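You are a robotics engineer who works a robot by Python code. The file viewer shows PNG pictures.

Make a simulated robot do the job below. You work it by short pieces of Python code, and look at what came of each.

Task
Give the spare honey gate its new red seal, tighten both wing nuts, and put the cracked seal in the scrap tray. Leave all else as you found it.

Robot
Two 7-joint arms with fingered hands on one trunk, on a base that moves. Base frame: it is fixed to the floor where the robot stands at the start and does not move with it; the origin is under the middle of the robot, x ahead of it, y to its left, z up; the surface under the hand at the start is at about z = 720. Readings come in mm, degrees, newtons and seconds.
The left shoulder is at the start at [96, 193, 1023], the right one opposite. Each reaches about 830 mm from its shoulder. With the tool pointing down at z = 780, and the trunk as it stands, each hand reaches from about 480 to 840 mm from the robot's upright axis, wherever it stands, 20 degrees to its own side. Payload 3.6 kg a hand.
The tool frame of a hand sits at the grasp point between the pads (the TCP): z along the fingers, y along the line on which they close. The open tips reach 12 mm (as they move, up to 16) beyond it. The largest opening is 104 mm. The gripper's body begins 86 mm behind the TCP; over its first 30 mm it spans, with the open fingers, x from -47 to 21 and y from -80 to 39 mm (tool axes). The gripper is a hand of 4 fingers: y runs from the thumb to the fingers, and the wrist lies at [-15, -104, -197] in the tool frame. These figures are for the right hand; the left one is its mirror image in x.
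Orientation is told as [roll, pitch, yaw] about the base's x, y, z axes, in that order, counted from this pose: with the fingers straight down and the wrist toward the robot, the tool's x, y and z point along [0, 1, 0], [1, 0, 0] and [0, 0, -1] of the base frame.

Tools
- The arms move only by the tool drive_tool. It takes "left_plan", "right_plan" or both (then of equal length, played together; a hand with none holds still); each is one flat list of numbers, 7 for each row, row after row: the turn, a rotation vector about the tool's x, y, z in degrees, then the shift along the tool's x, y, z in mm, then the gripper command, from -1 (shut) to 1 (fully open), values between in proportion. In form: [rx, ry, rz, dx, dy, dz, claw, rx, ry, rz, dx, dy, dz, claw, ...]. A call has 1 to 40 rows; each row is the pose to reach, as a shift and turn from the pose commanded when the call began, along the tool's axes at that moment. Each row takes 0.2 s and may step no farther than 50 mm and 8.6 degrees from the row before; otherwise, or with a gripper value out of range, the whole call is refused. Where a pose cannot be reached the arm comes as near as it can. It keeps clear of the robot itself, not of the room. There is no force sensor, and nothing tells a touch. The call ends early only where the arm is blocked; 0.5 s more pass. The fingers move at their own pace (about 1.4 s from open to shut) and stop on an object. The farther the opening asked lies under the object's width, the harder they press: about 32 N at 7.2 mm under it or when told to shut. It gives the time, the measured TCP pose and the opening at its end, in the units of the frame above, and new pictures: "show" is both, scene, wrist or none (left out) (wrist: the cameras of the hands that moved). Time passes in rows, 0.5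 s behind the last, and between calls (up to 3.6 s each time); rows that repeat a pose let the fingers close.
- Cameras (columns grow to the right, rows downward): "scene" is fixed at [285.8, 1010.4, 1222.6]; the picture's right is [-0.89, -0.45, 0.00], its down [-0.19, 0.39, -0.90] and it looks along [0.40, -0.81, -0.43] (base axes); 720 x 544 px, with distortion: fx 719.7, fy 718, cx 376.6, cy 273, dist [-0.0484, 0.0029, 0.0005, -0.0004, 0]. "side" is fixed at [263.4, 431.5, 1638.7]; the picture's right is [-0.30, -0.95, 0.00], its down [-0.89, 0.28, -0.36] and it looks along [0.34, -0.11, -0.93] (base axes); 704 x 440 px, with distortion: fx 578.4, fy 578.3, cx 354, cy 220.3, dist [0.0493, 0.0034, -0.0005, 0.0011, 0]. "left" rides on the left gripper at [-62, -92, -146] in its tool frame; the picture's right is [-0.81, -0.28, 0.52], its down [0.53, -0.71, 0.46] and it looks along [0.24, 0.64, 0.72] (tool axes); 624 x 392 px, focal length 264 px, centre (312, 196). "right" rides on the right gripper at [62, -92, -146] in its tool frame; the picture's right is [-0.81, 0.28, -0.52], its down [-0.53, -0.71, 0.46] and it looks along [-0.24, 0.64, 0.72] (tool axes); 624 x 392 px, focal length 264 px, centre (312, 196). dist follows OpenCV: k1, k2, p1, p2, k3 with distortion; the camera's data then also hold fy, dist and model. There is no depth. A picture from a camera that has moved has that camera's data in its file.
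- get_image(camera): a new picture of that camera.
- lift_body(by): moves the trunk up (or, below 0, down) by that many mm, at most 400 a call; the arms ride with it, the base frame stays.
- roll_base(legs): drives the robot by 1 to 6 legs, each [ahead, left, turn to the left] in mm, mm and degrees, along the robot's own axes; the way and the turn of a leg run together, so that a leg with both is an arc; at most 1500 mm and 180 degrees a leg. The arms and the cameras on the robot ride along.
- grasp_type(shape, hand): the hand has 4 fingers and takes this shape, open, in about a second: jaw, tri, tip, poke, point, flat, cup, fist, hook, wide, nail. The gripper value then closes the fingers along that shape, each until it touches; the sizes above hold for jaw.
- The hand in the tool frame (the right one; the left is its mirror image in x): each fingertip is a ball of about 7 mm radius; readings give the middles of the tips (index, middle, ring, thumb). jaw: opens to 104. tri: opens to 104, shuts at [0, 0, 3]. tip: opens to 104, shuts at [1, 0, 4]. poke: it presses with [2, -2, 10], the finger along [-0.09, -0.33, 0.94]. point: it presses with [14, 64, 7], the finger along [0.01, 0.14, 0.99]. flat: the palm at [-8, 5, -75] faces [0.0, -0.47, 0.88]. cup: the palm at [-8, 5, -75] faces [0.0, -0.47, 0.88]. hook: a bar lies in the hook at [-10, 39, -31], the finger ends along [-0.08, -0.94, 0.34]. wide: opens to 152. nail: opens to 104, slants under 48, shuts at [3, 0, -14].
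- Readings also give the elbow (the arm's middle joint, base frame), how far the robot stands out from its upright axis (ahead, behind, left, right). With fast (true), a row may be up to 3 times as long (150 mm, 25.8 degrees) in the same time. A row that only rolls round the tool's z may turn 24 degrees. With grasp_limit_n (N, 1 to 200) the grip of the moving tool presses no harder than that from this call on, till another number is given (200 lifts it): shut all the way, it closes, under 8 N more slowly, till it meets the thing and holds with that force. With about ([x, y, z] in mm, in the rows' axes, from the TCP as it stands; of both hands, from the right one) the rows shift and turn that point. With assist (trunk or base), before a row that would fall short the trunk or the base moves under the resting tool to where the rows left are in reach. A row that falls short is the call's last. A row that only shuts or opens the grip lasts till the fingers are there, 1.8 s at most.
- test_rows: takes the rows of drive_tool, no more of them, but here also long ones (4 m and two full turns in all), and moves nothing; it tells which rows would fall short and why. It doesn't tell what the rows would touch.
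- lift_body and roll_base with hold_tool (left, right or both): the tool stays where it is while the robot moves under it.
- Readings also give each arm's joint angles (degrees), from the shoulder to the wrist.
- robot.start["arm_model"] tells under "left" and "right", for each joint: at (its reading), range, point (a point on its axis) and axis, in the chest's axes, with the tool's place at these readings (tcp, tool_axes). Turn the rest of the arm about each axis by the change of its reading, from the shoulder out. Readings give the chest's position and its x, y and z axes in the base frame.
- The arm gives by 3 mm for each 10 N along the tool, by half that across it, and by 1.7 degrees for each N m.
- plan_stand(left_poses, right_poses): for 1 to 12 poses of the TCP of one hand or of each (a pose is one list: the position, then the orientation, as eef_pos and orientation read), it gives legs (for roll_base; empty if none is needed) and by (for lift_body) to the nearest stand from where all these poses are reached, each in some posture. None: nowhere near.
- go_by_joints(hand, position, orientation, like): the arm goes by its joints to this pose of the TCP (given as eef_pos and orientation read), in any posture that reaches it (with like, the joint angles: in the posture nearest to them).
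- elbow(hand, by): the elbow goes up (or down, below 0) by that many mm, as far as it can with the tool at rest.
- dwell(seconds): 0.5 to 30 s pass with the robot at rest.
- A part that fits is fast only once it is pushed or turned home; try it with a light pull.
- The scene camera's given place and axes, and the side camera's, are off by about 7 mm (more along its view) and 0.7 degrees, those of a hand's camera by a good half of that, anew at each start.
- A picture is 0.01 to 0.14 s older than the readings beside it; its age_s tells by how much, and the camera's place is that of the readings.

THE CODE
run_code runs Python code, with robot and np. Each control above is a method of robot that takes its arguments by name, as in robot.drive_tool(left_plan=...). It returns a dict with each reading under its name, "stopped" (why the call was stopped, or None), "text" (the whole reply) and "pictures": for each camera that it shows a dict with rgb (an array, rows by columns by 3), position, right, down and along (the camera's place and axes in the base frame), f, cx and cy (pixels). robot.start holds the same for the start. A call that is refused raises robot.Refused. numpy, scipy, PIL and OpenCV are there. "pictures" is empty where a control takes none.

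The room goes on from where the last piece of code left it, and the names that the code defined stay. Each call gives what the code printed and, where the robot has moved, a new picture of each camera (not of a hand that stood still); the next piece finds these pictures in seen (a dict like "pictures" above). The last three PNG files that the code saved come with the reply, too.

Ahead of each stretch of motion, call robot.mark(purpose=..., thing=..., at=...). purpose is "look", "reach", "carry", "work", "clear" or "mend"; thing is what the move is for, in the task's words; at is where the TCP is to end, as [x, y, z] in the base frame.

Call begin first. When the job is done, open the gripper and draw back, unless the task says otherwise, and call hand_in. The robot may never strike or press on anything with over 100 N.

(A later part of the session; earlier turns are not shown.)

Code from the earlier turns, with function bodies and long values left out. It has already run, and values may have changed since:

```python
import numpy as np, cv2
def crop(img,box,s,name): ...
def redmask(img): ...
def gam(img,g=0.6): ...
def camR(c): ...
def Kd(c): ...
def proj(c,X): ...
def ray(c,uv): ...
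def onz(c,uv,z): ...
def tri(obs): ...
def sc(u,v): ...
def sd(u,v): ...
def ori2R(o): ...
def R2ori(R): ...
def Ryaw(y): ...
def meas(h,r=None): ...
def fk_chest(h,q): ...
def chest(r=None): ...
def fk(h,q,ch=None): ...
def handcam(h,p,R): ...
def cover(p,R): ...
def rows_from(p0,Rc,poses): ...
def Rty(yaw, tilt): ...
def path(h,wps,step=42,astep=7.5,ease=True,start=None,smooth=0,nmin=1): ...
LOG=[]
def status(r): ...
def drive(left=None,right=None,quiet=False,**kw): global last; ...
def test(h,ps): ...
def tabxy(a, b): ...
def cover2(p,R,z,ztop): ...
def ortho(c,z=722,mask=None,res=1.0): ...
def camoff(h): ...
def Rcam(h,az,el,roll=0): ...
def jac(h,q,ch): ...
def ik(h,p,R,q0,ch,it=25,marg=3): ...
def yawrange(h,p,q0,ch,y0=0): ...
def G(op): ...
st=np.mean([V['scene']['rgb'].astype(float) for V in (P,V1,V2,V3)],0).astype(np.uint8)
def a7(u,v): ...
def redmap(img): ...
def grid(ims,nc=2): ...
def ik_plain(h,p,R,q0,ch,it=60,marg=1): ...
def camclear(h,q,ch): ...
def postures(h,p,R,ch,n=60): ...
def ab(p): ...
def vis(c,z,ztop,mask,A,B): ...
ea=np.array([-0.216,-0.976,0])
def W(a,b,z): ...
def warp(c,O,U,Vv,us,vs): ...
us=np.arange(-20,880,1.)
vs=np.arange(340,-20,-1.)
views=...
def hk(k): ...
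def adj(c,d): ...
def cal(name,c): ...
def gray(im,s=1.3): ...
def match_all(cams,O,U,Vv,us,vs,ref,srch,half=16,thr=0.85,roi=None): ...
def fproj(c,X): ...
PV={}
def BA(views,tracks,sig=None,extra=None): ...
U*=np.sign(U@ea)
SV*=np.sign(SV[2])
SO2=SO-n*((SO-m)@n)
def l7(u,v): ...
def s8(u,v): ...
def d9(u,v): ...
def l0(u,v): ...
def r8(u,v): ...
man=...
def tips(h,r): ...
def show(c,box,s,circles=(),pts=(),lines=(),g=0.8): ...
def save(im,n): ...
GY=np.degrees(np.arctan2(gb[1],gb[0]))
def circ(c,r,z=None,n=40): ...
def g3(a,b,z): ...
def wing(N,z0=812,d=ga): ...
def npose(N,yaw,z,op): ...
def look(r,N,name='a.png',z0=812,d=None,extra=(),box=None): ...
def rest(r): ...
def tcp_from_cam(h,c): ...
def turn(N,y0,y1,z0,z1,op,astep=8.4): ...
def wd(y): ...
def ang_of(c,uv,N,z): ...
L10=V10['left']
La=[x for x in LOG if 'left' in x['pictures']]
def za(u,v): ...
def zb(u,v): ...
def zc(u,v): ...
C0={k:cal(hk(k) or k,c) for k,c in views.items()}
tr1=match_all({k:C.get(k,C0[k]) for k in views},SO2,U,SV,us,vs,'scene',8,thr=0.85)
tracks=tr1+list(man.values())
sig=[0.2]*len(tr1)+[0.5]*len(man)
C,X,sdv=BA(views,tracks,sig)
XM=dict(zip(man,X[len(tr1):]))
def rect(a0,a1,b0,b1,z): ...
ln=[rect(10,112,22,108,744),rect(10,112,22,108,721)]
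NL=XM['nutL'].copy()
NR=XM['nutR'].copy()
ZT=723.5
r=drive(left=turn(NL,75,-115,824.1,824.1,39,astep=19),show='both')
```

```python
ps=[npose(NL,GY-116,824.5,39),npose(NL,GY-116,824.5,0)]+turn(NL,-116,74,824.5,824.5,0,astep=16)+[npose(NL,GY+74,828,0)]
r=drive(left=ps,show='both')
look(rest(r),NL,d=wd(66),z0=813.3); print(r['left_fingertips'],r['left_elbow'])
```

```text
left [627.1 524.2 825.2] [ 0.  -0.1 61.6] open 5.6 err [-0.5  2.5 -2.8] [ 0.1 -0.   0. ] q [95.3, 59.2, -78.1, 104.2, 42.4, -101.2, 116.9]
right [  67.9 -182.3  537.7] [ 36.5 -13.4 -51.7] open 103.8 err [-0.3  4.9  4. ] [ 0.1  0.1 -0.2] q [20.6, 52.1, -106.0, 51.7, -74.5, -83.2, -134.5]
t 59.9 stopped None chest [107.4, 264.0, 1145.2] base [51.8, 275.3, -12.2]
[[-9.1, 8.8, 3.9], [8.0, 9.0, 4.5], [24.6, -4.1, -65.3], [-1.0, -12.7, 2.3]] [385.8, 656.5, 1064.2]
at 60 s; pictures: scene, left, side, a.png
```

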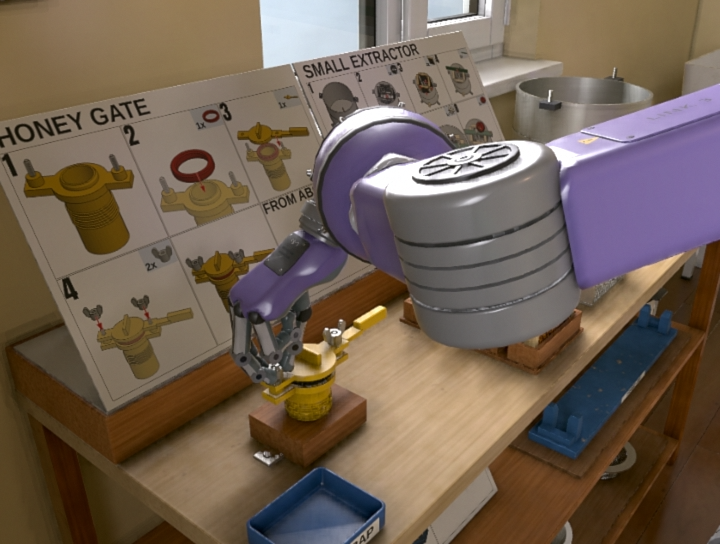

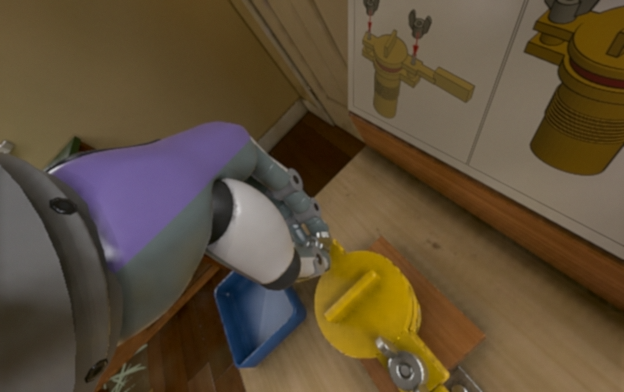

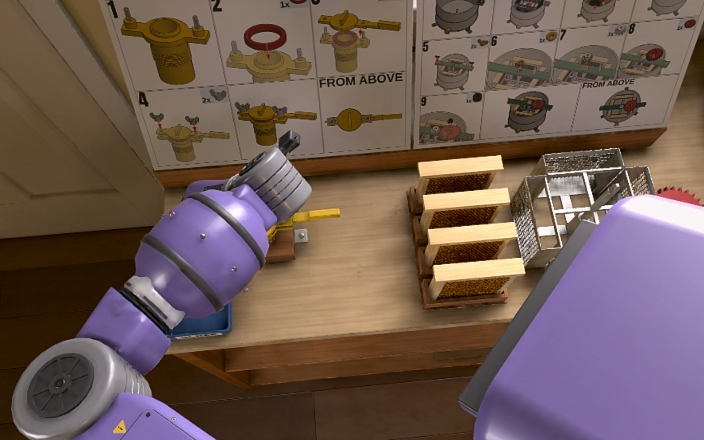

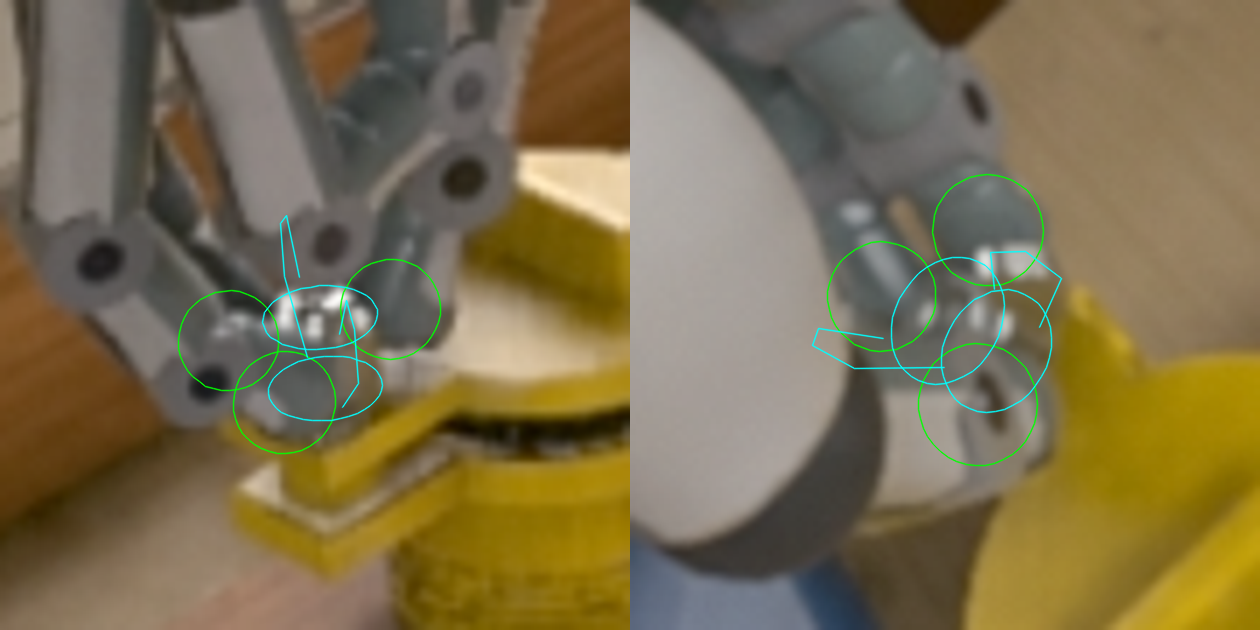

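```python
def cycle(N,yprev,y0,y1,z,pull=3.5,op=39,rstep=21,step=16):
    ps=[npose(N,GY+yprev,z,op)]+turn(N,yprev,y0,z,z,op,astep=rstep)+[npose(N,GY+y0,z,0)]+turn(N,y0,y1,z,z,0,astep=step)
    if pull: ps+=[npose(N,GY+y1,z+0.5+pull,0)]
    return ps
r=drive(left=cycle(NL,74,-112,76,825.0),show='both')
look(rest(r),NL,d=wd(68),z0=813.8); print(r['left_fingertips'],r['left_elbow'])
```

```text
left [628.4 522.8 826.5] [-0.1  0.  63.6] open 7.4 err [ 0.8  1.1 -2.5] [-0.  -0.1  0. ] q [96.7, 58.5, -79.8, 102.9, 43.5, -101.5, 118.8]
right [  67.1 -182.2  535.6] [ 36.5 -13.4 -51.7] open 103.8 err [-1.1  5.   1.9] [ 0.1  0.1 -0.2] q [21.4, 51.4, -108.2, 50.9, -73.1, -83.7, -134.0]
t 66.9 stopped None chest [105.4, 262.7, 1146.9] base [51.8, 275.3, -12.2]
[[-8.2, 8.2, 2.8], [9.0, 9.1, 4.2], [24.6, -4.1, -65.3], [-0.2, -13.2, 2.5]] [388.5, 654.6, 1063.4]
at 67 s; pictures: scene, side, a.png
```

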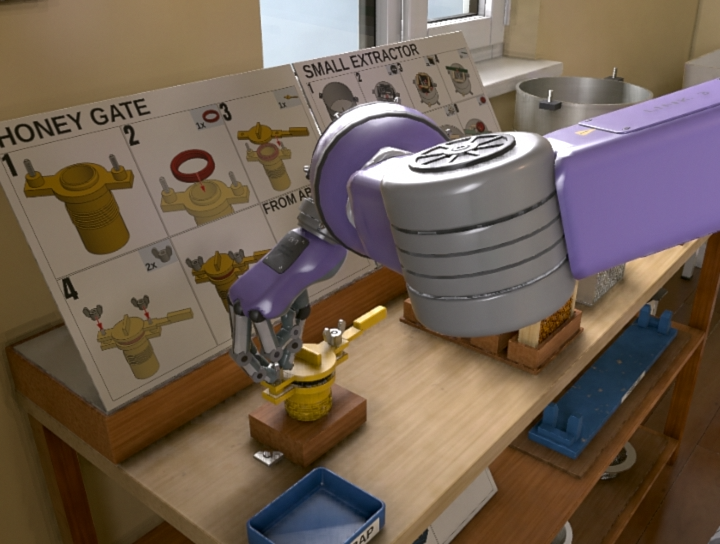

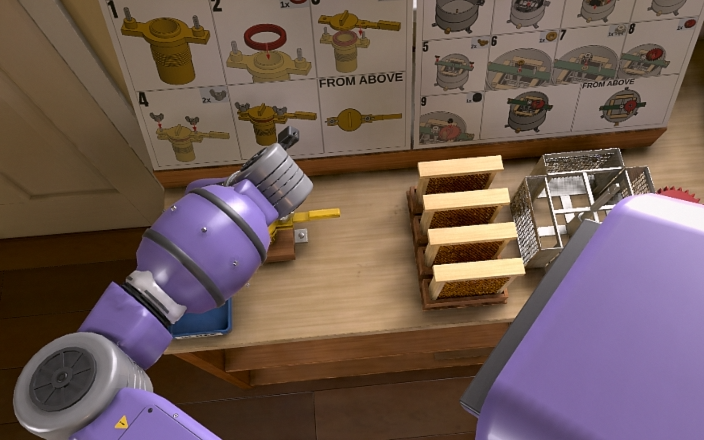

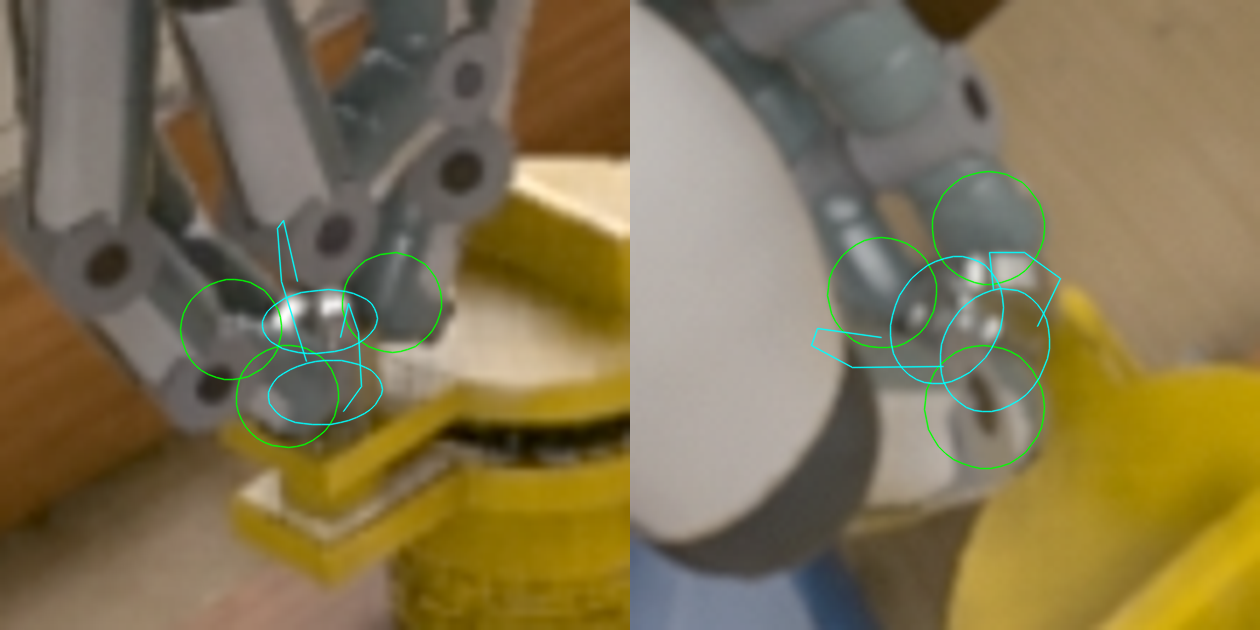

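```python
r=drive(left=cycle(NL,76,-112,76,825.3),show='both')
look(rest(r),NL,d=wd(68),z0=814); print(r['left_fingertips'],r['left_elbow'])
```

```text
left [627.7 522.9 827.1] [ 0.  -0.1 63.9] open 6.8 err [ 0.1  1.2 -2.2] [ 0.1 -0.   0.3] q [98.8, 58.6, -82.1, 103.1, 44.6, -101.3, 119.6]
right [  67.4 -182.6  535.7] [ 36.5 -13.4 -51.7] open 103.8 err [-0.8  4.6  2. ] [ 0.1  0.1 -0.2] q [21.5, 51.7, -108.2, 51.4, -73.2, -83.8, -134.2]
t 73.6 stopped None chest [107.3, 263.2, 1146.4] base [51.8, 275.3, -12.2]
[[-8.7, 8.0, 4.2], [10.8, 9.0, 4.2], [25.2, -4.7, -66.1], [0.1, -11.7, 2.9]] [389.4, 656.2, 1072.1]
at 74 s; pictures: scene, side, a.png
```

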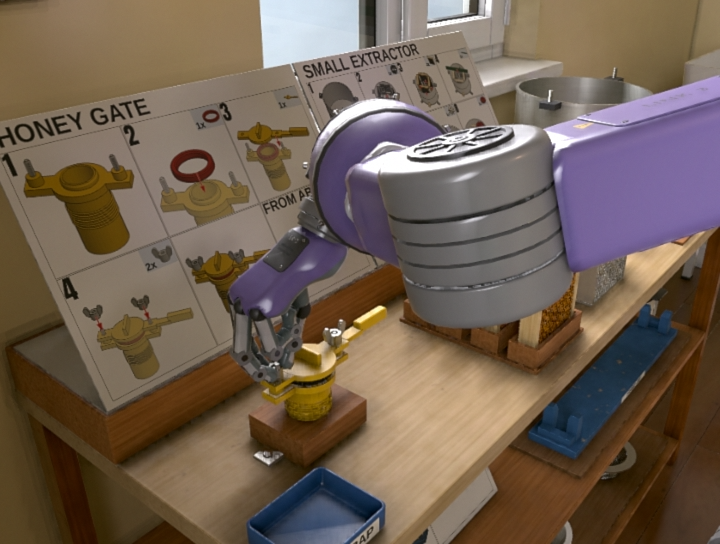

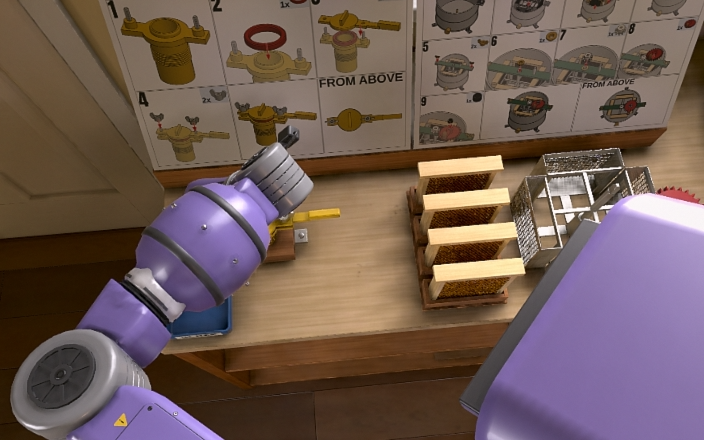

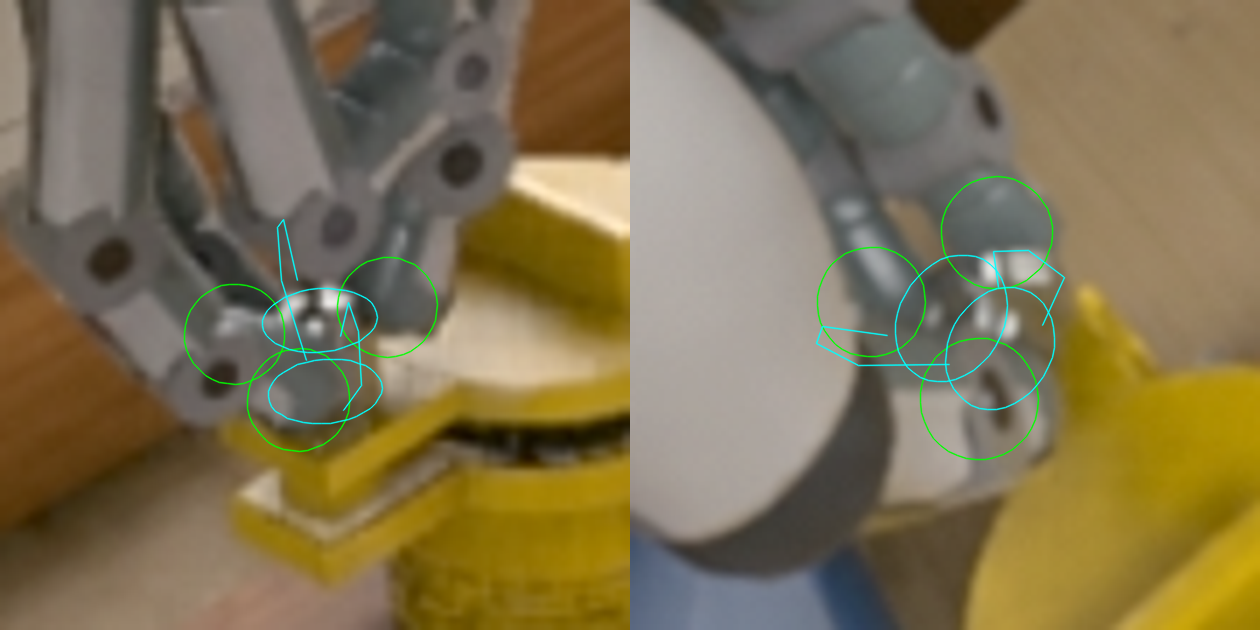

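```python
def shift(imA,imB,box,s=8):
    a=gray(imA,0.7)[box[1]:box[3],box[0]:box[2]]; b=gray(imB,0.7)[box[1]-s:box[3]+s,box[0]-s:box[2]+s]
    m=cv2.matchTemplate(b,a,cv2.TM_CCOEFF_NORMED); _,mv,_,(i,j)=cv2.minMaxLoc(m)
    try:
        dx=0.5*(m[j,i-1]-m[j,i+1])/(m[j,i-1]-2*m[j,i]+m[j,i+1]); dy=0.5*(m[j-1,i]-m[j+1,i])/(m[j-1,i]-2*m[j,i]+m[j+1,i])
    except IndexError: dx=dy=0
    return np.array([i-s+dx,j-s+dy]),round(mv,2)
Ls=[x for x in LOG if 'scene' in x['pictures'] and abs(x['left_orientation'][2]-63)<3]
print('px per mm up',proj(C['scene'],NL+[0,0,11])-proj(C['scene'],NL+[0,0,10]))
for x in Ls: print(x['time_s'],x['left_eef_pos'],shift(Ls[0]['pictures']['scene']['rgb'],x['pictures']['scene']['rgb'],(232,300,285,345)))
save(grid([show(cal('left',x['pictures']['left']),(285,215,345,275),8,g=0.6) for x in Ls]),'a.png')
```

```text
px per mm up [[-0.1 -0.9]]
51.2 [627.6, 522.6, 824.3] (array([0., 0.], dtype=float32), 1.0)
59.9 [627.1, 524.2, 825.2] (array([-0.4,  0.3], dtype=float32), 0.97)
66.9 [628.4, 522.8, 826.5] (array([ 0.1, -1.5], dtype=float32), 0.97)
73.6 [627.7, 522.9, 827.1] (array([ 0.5, -2.9], dtype=float32), 0.95)
at 74 s; pictures: a.png
```

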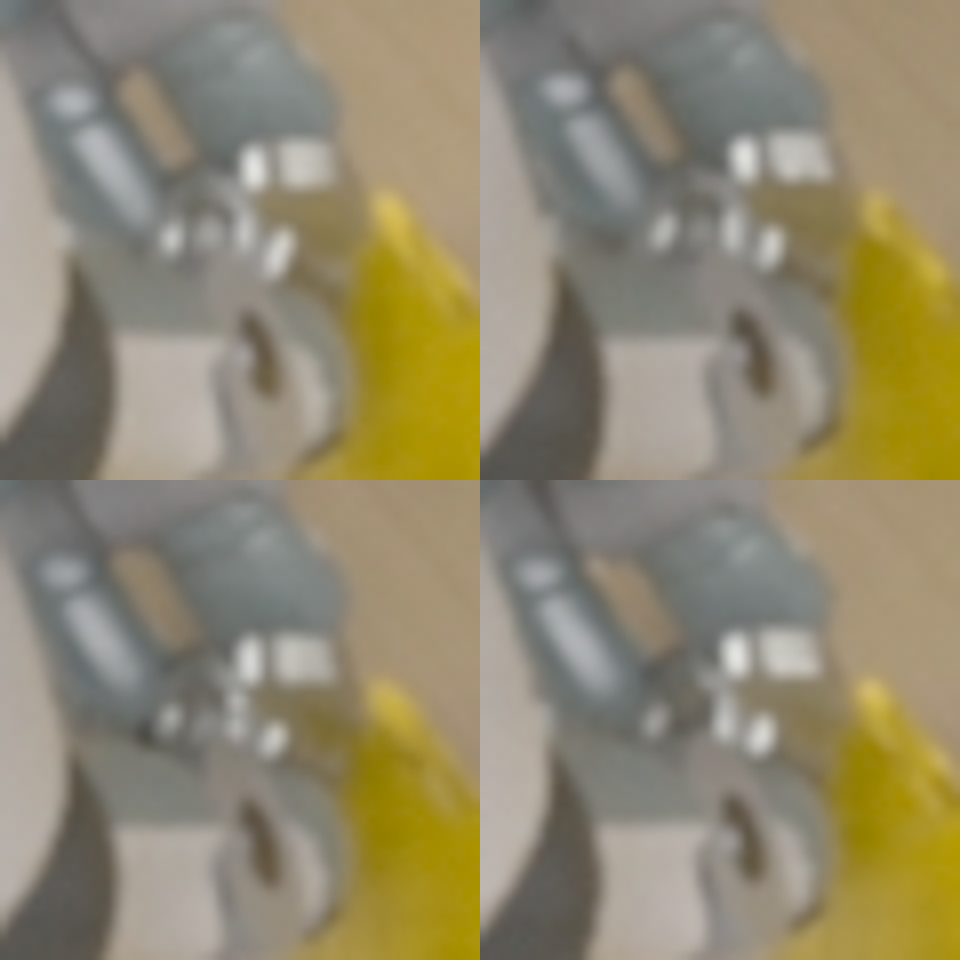

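```python
r=drive(left=cycle(NL,76,-112,76,826.5),show='both')
look(rest(r),NL,d=wd(68),z0=815.5); print(r['left_fingertips'],shift(Ls[0]['pictures']['scene']['rgb'],r['pictures']['scene']['rgb'],(232,300,285,345),10))
```

```text
left [628.7 522.2 826.8] [ 0.   0.  63.5] open 7.3 err [ 1.1  0.5 -3.7] [ 0.   0.  -0.1] q [100.6, 59.0, -84.0, 103.3, 45.5, -100.5, 119.7]
right [  66.8 -182.4  535.3] [ 36.5 -13.3 -51.8] open 103.8 err [-1.4  4.8  1.6] [ 0.1  0.1 -0.3] q [21.6, 52.0, -108.2, 51.9, -73.2, -83.9, -134.4]
t 80.6 stopped None chest [107.4, 263.7, 1144.7] base [51.8, 275.3, -12.2]
[[-7.8, 7.8, 3.3], [9.7, 10.0, 3.3], [27.1, -3.9, -66.3], [0.1, -11.7, 2.9]] (array([-0.3, -3.1], dtype=float32), 0.95)
at 81 s; pictures: scene, side, a.png
```

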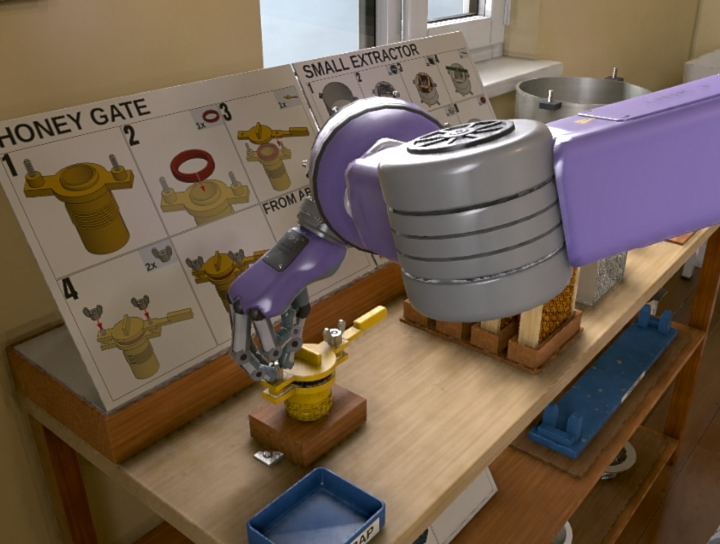

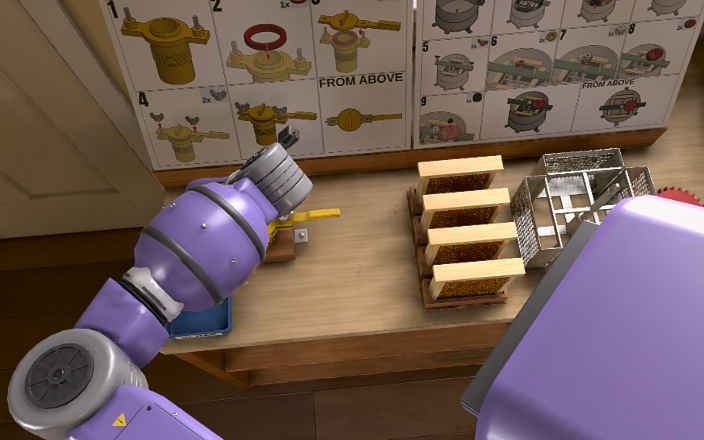

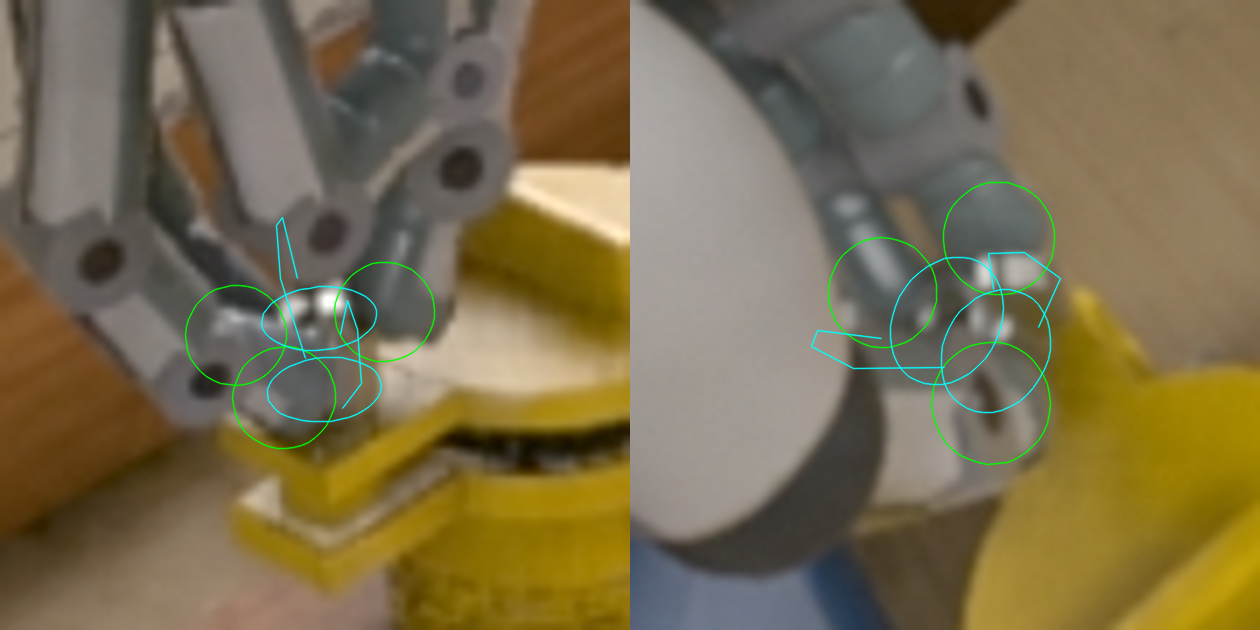

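```python
r=drive(left=[npose(NL,GY+76,826.5,39)]+turn(NL,76,-112,826.5,826.5,39,astep=21),show='both')
rr=rest(r); look(rr,NL,d=wd(68),z0=815)
prev=[x for x in LOG if 'scene' in x['pictures'] and x['left_orientation'][2]<-100]
ims=[show(C['scene']|{'rgb':x},(258,345,294,391),14,lines=[circ(NL,8,812),circ(NL,8,824)]) for x in [st]+[x['pictures']['scene']['rgb'] for x in prev]]
save(grid(ims,4),'b.png')
```

```text
left [628.1 520.9 827.4] [   0.5   -0.7 -124.3] open 39.2 err [ 0.5 -0.8  0.9] [-0.9 -0.   0.1] q [105.1, 51.8, -84.3, 50.6, 121.0, -94.6, -115.7]
right [  67.  -182.6  535.6] [ 36.5 -13.4 -51.7] open 103.8 err [-1.2  4.6  1.9] [ 0.1  0.1 -0.2] q [21.6, 51.9, -108.2, 51.7, -73.2, -83.8, -134.4]
t 83.2 stopped None chest [107.1, 263.3, 1145.4] base [51.8, 275.2, -12.2]
at 83 s; pictures: scene, left, side, a.png
```

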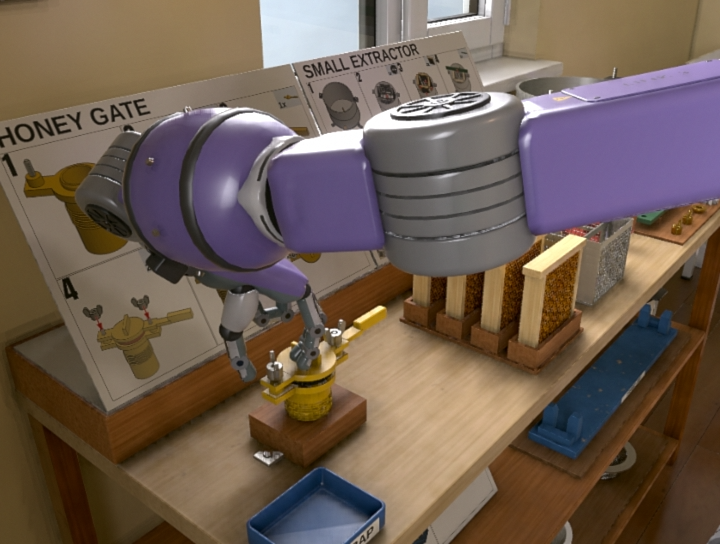

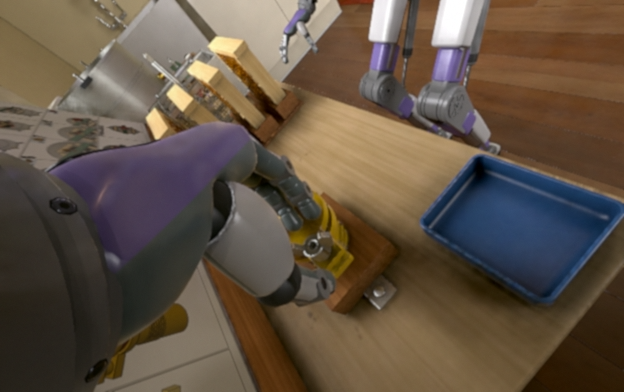

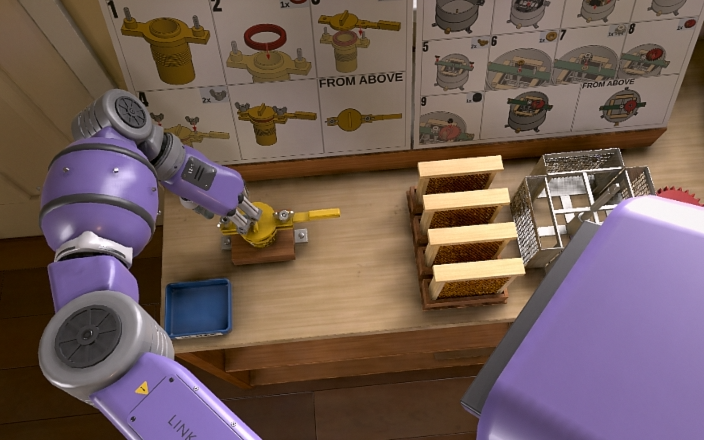

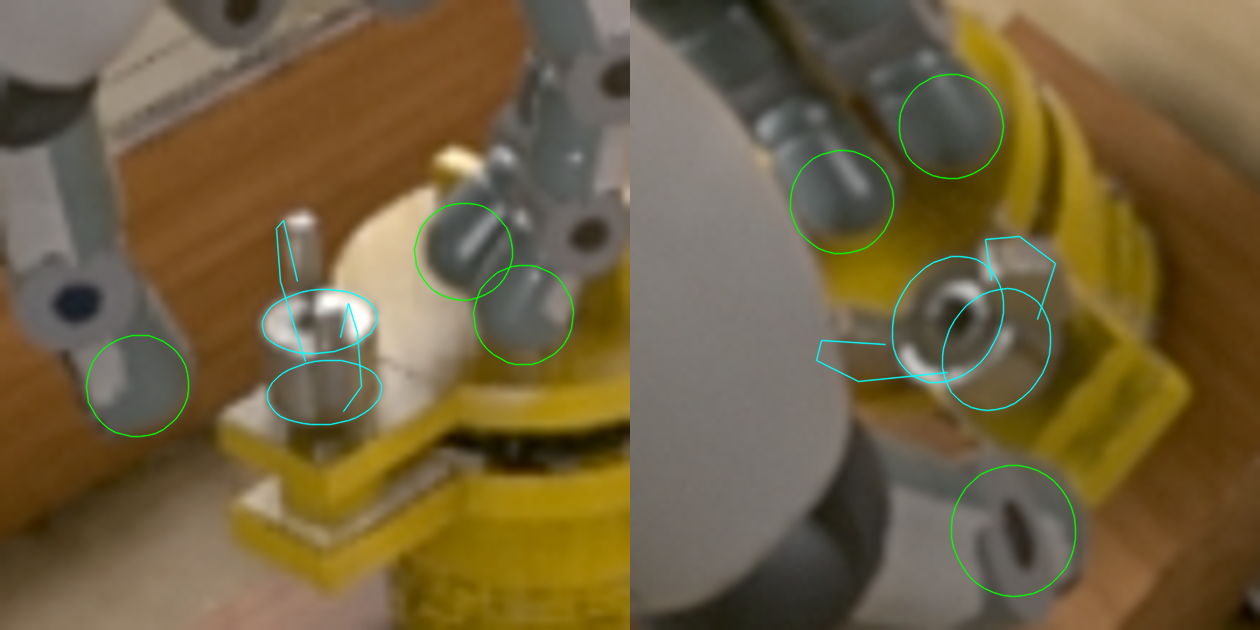

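```python
ps=[npose(NL,GY-112,826.5,0)]+turn(NL,-112,85,826.5,826.5,0,astep=16)+[npose(NL,GY+85,831,0)]
r=drive(left=ps,show='both')
look(rest(r),NL,d=wd(70),z0=816); print(r['left_fingertips'],shift(Ls[0]['pictures']['scene']['rgb'],r['pictures']['scene']['rgb'],(232,300,285,345),10))
```

```text
left [628.2 522.3 830.9] [ 0.   0.1 72.7] open 6.4 err [ 0.6  0.6 -0.1] [-0.1  0.   0.1] q [100.9, 56.3, -82.9, 99.9, 48.5, -105.6, 126.3]
right [  67.2 -182.6  535.7] [ 36.5 -13.4 -51.7] open 103.8 err [-1.   4.6  2. ] [ 0.1  0.1 -0.2] q [21.7, 52.2, -108.2, 52.2, -73.2, -84.0, -134.6]
t 87.7 stopped None chest [107.1, 263.5, 1143.7] base [51.8, 275.3, -12.2]
[[-8.4, 9.2, 3.9], [9.4, 9.9, 4.9], [24.1, -5.2, -64.5], [-0.9, -13.0, 4.5]] (array([ 6.8, -5.2], dtype=float32), 0.74)
at 88 s; pictures: scene, left, side, a.png
```

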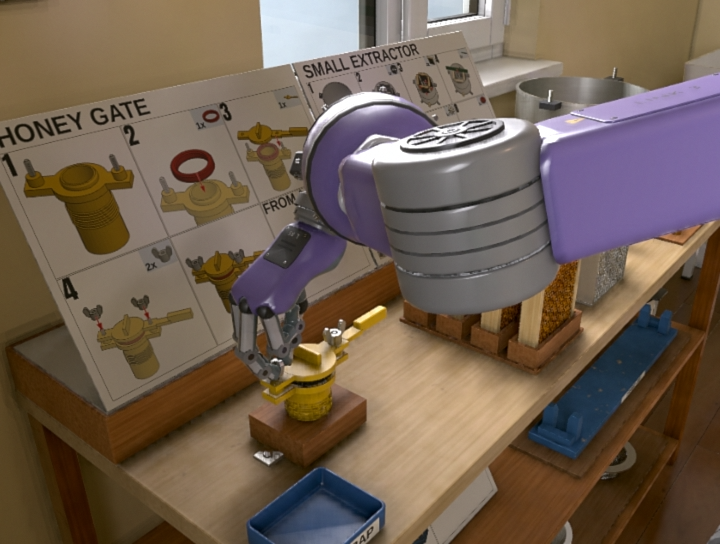

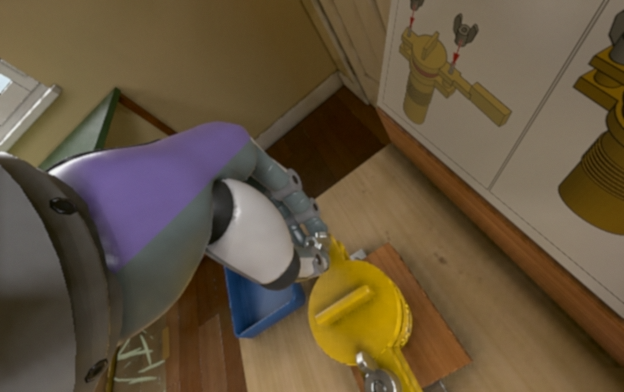

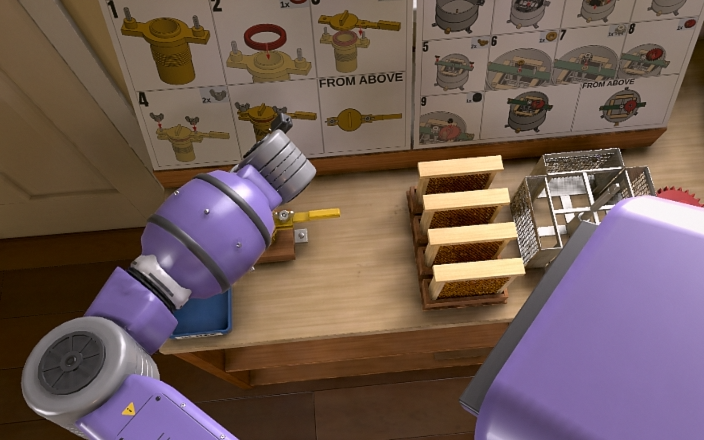

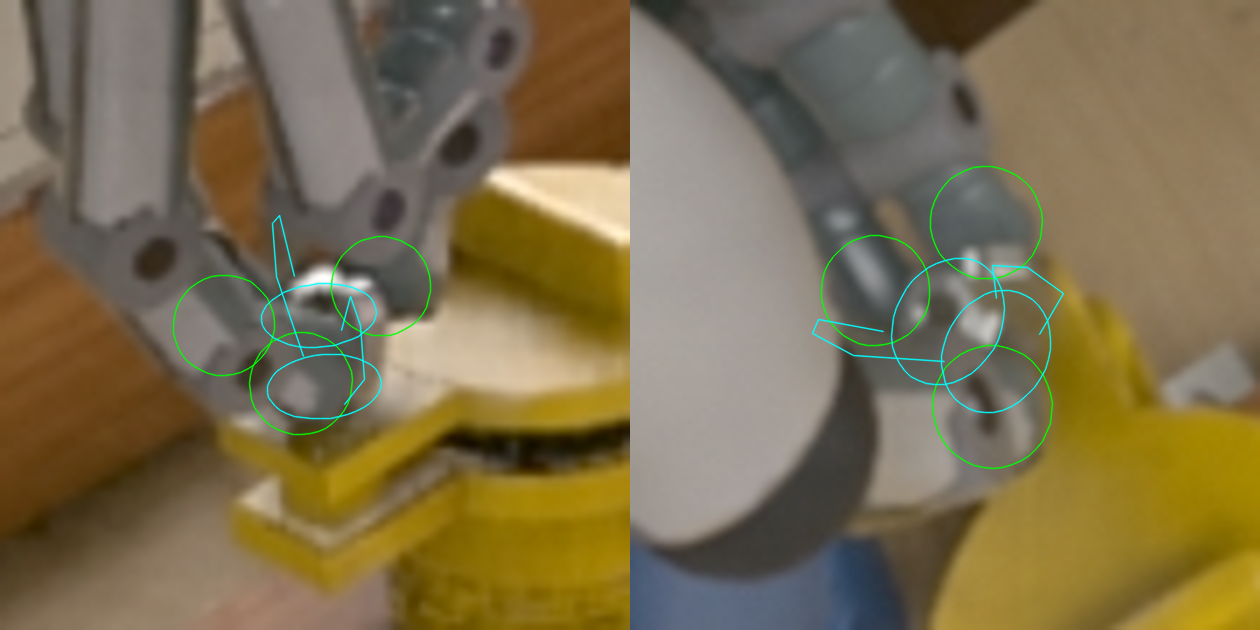

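```python
PL=W(48,175,ZT)
robot.mark(purpose='carry',thing='left wing nut',at=[float(PL[0]),float(PL[1]),735.0])
ps=[npose(NL,GY+85,836,0),npose(NL,GY+85,845,0)]
ps+=path('left',[npose((NL+PL)/2,GY+55,856,0),npose(PL,GY+20,815,0),npose(PL,GY,765,0),npose(PL,GY,741,0)],start=ps[-1],step=30,astep=8.2,smooth=0.8)
ps+=[npose(PL,GY,737,0),npose(PL,GY,735,0)]
print(len(ps),test('left',ps))
r=drive(left=ps,show='both')
look(rest(r),PL,d=wd(-10),z0=ZT); print(r['left_fingertips'])
```

```text
17 every row is in reach
left [637.4 596.3 734.4] [  0.   -0.2 -12.5] open 6.8 err [-2.   1.9 -0.6] [-0.  -0.2 -0.1] q [91.3, 76.6, -93.9, 89.9, 58.8, -23.7, 34.2]
right [  67.  -182.5  535.6] [ 36.5 -13.4 -51.7] open 103.8 err [-1.2  4.7  1.9] [ 0.1  0.1 -0.2] q [21.3, 51.1, -108.2, 50.3, -73.1, -83.6, -133.8]
t 91.3 stopped None chest [106.7, 262.7, 1148.1] base [51.8, 275.3, -12.2]
[[-8.6, 7.1, 1.9], [7.9, 7.9, 4.2], [24.1, -5.2, -64.5], [0.3, -12.4, 1.7]]
at 91 s; pictures: scene, left, side, a.png
```

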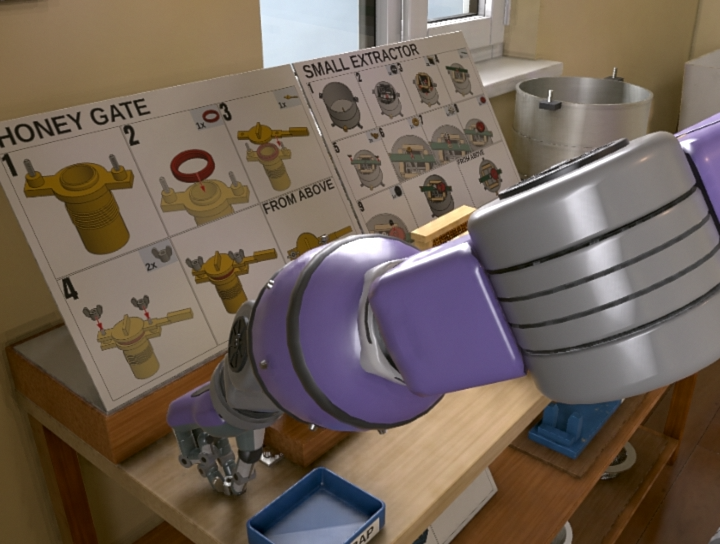

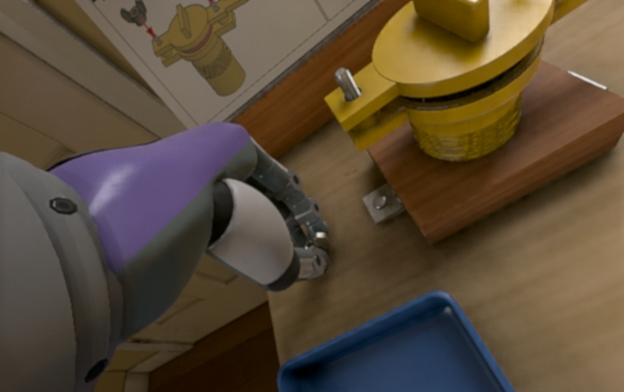

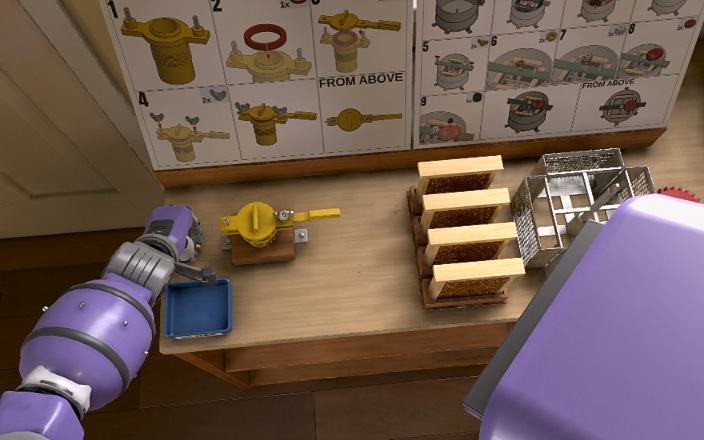

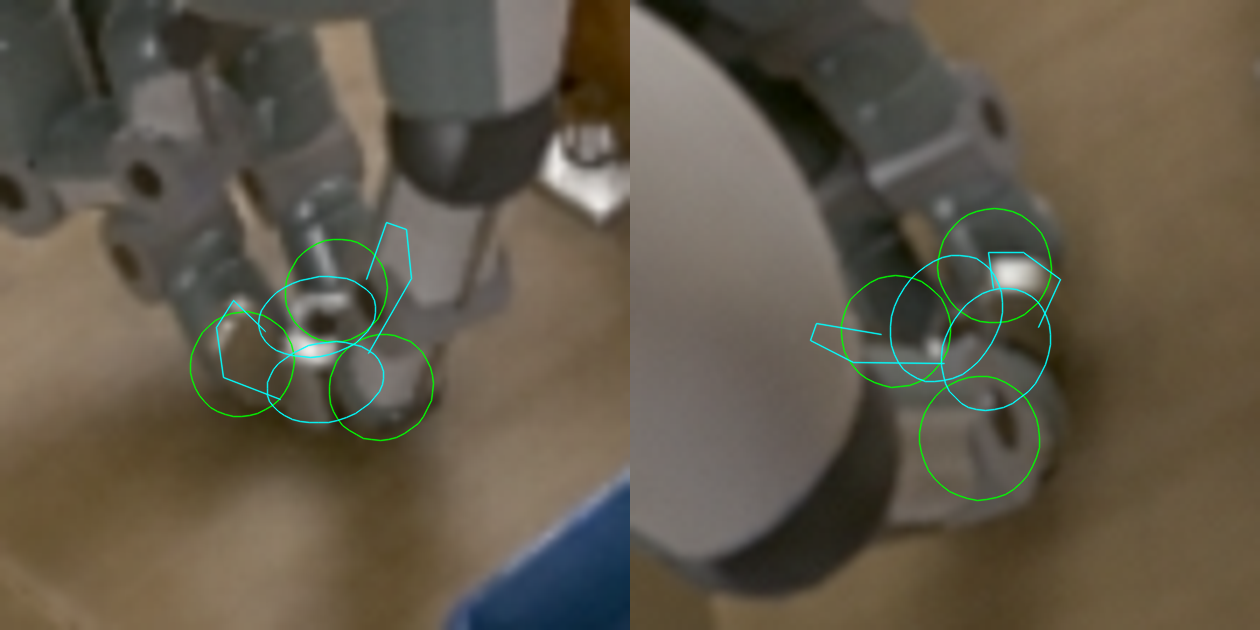

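```python
robot.mark(purpose='clear',thing='left wing nut',at=[float(PL[0]),float(PL[1]),800.0])
r=drive(left=[npose(PL,GY,735,22),npose(PL,GY,735,36)],quiet=True)
robot.mark(purpose='reach',thing='right wing nut',at=[float(NR[0]),float(NR[1]),824.0])
ps=path('left',[npose(PL,GY,790,38),npose(PL+20*ea,GY,862,38),npose(NR,GY,866,38),npose(NR,GY,824,38)],step=36,smooth=0.7)
print(len(ps),[ab(p[0]).round().tolist() for p in ps])
r=drive(left=ps,show='both')
rr=rest(r); look(rr,NR)
save(grid([show(cal(k,rr['pictures'][k]),tuple(np.r_[proj(cal(k,rr['pictures'][k]),PL)[0].round()-30,proj(cal(k,rr['pictures'][k]),PL)[0].round()+30].astype(int)),9,lines=[circ(PL,8,ZT),circ(PL,8,ZT+12)]+wing(PL,ZT,wd(-10))) for k in ('scene','side')]),'b.png')
```

```text
10 [[48.0, 175.0, 753.0], [50.0, 175.0, 790.0], [58.0, 175.0, 825.0], [72.0, 175.0, 855.0], [102.0, 176.0, 863.0], [139.0, 177.0, 864.0], [175.0, 178.0, 865.0], [204.0, 179.0, 859.0], [209.0, 179.0, 837.0], [209.0, 179.0, 824.0]]
left [609.3 436.1 823.9] [  0.   -0.3 -12.5] open 38.4 err [ 0.5  0.3 -0.1] [-0.1 -0.3 -0.1] q [99.4, 70.3, -87.9, 116.3, 42.9, -55.0, 60.9]
right [  67.1 -182.7  535.7] [ 36.5 -13.4 -51.7] open 103.8 err [-1.1  4.5  2. ] [ 0.1  0.1 -0.2] q [21.3, 51.2, -108.2, 50.5, -73.1, -83.6, -133.8]
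t 95.5 stopped None chest [106.9, 262.7, 1147.7] base [51.8, 275.3, -12.2]
at 96 s; pictures: scene, left, side, a.png, b.png
```

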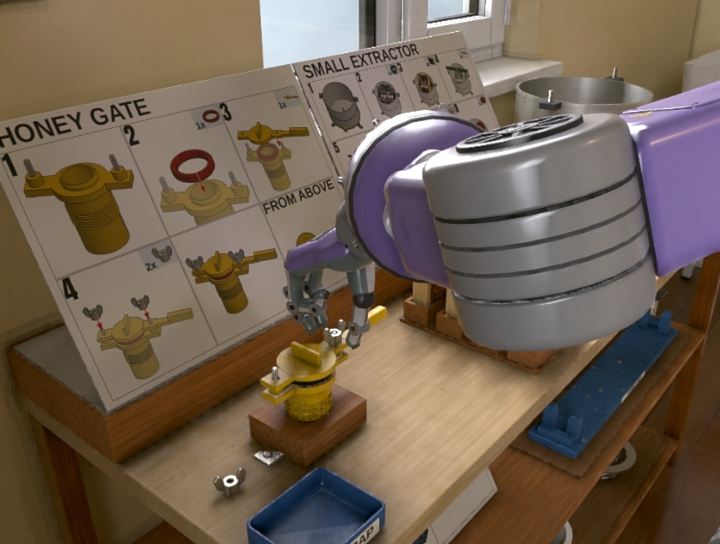

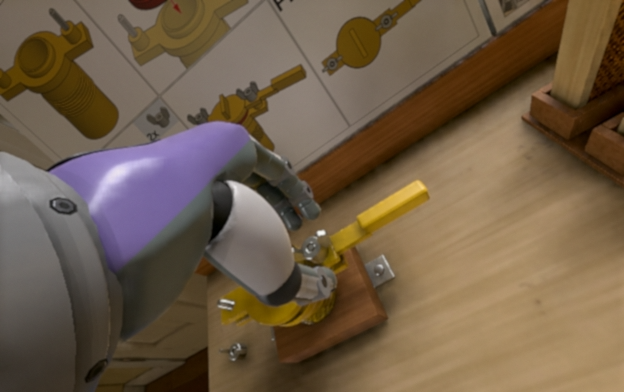

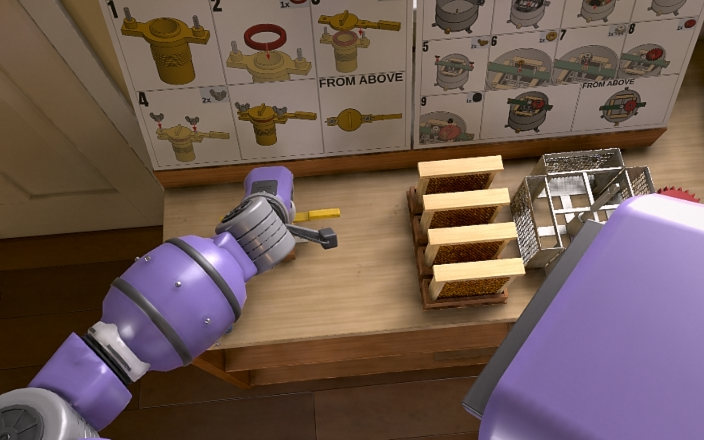

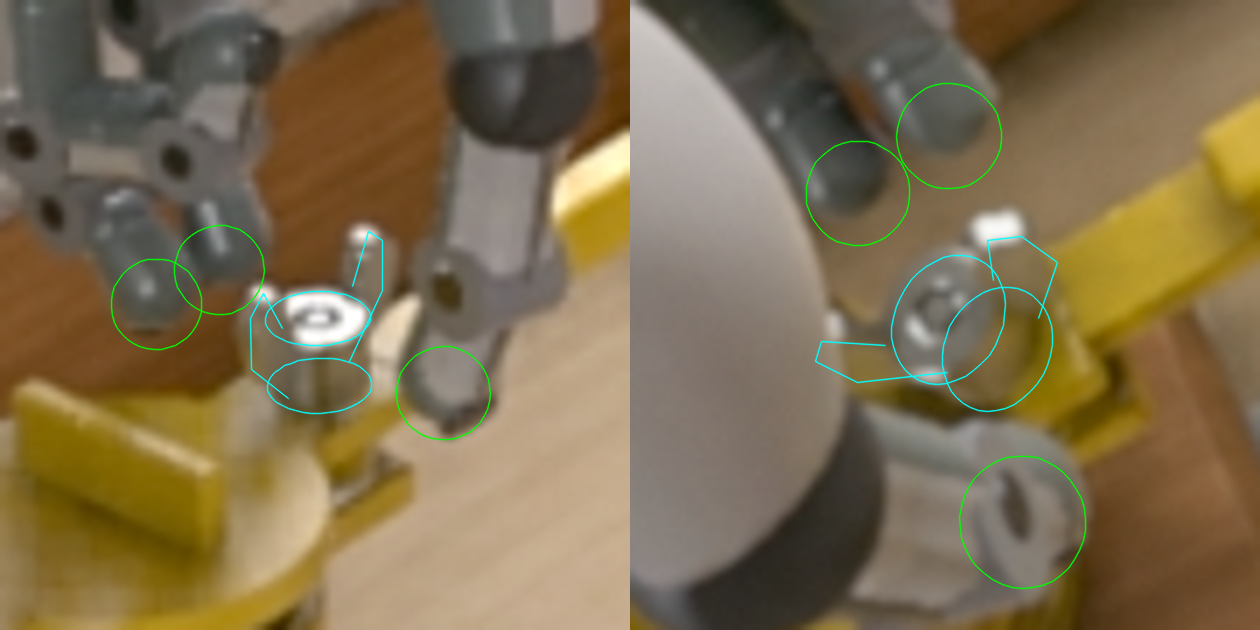

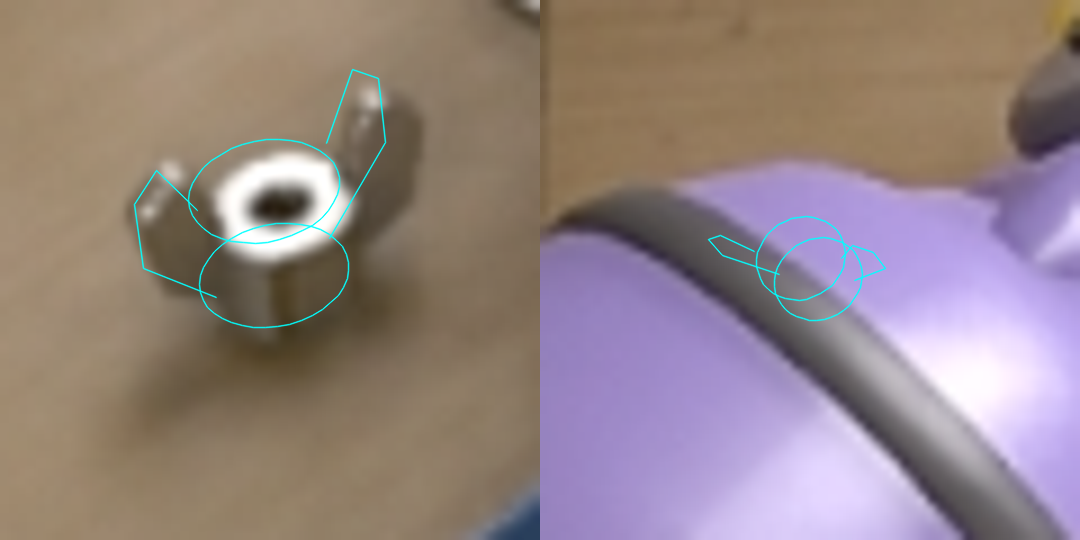

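```python
robot.mark(purpose='work',thing='right wing nut',at=[float(NR[0]),float(NR[1]),824.0])
ps=[npose(NR,GY,824,0)]+turn(NR,0,88,824,824,0,astep=11)
r=drive(left=ps,show='both',grasp_limit_n=18)
rr=rest(r); look(rr,NR,d=wd(70)); print(r['left_fingertips'])
```

```text
left [608.1 435.8 823.8] [ 0.1 -0.2 75.8] open 7.7 err [-0.7  0.  -0.2] [0.2 0.  0.2] q [101.6, 44.1, -85.5, 98.9, 52.0, -113.0, 139.6]
right [  68. -184.  537.] [ 36.5 -13.4 -51.7] open 103.8 err [-0.2  3.2  3.3] [ 0.1  0.1 -0.2] q [21.4, 51.4, -108.2, 50.8, -73.1, -83.7, -134.0]
t 99.0 stopped None chest [106.7, 264.3, 1146.8] base [51.8, 275.3, -12.2]
[[-8.7, 7.8, 3.1], [9.1, 7.8, 3.2], [24.2, -4.8, -65.8], [-0.8, -13.0, 2.7]]
at 99 s; pictures: scene, left, side, a.png
```

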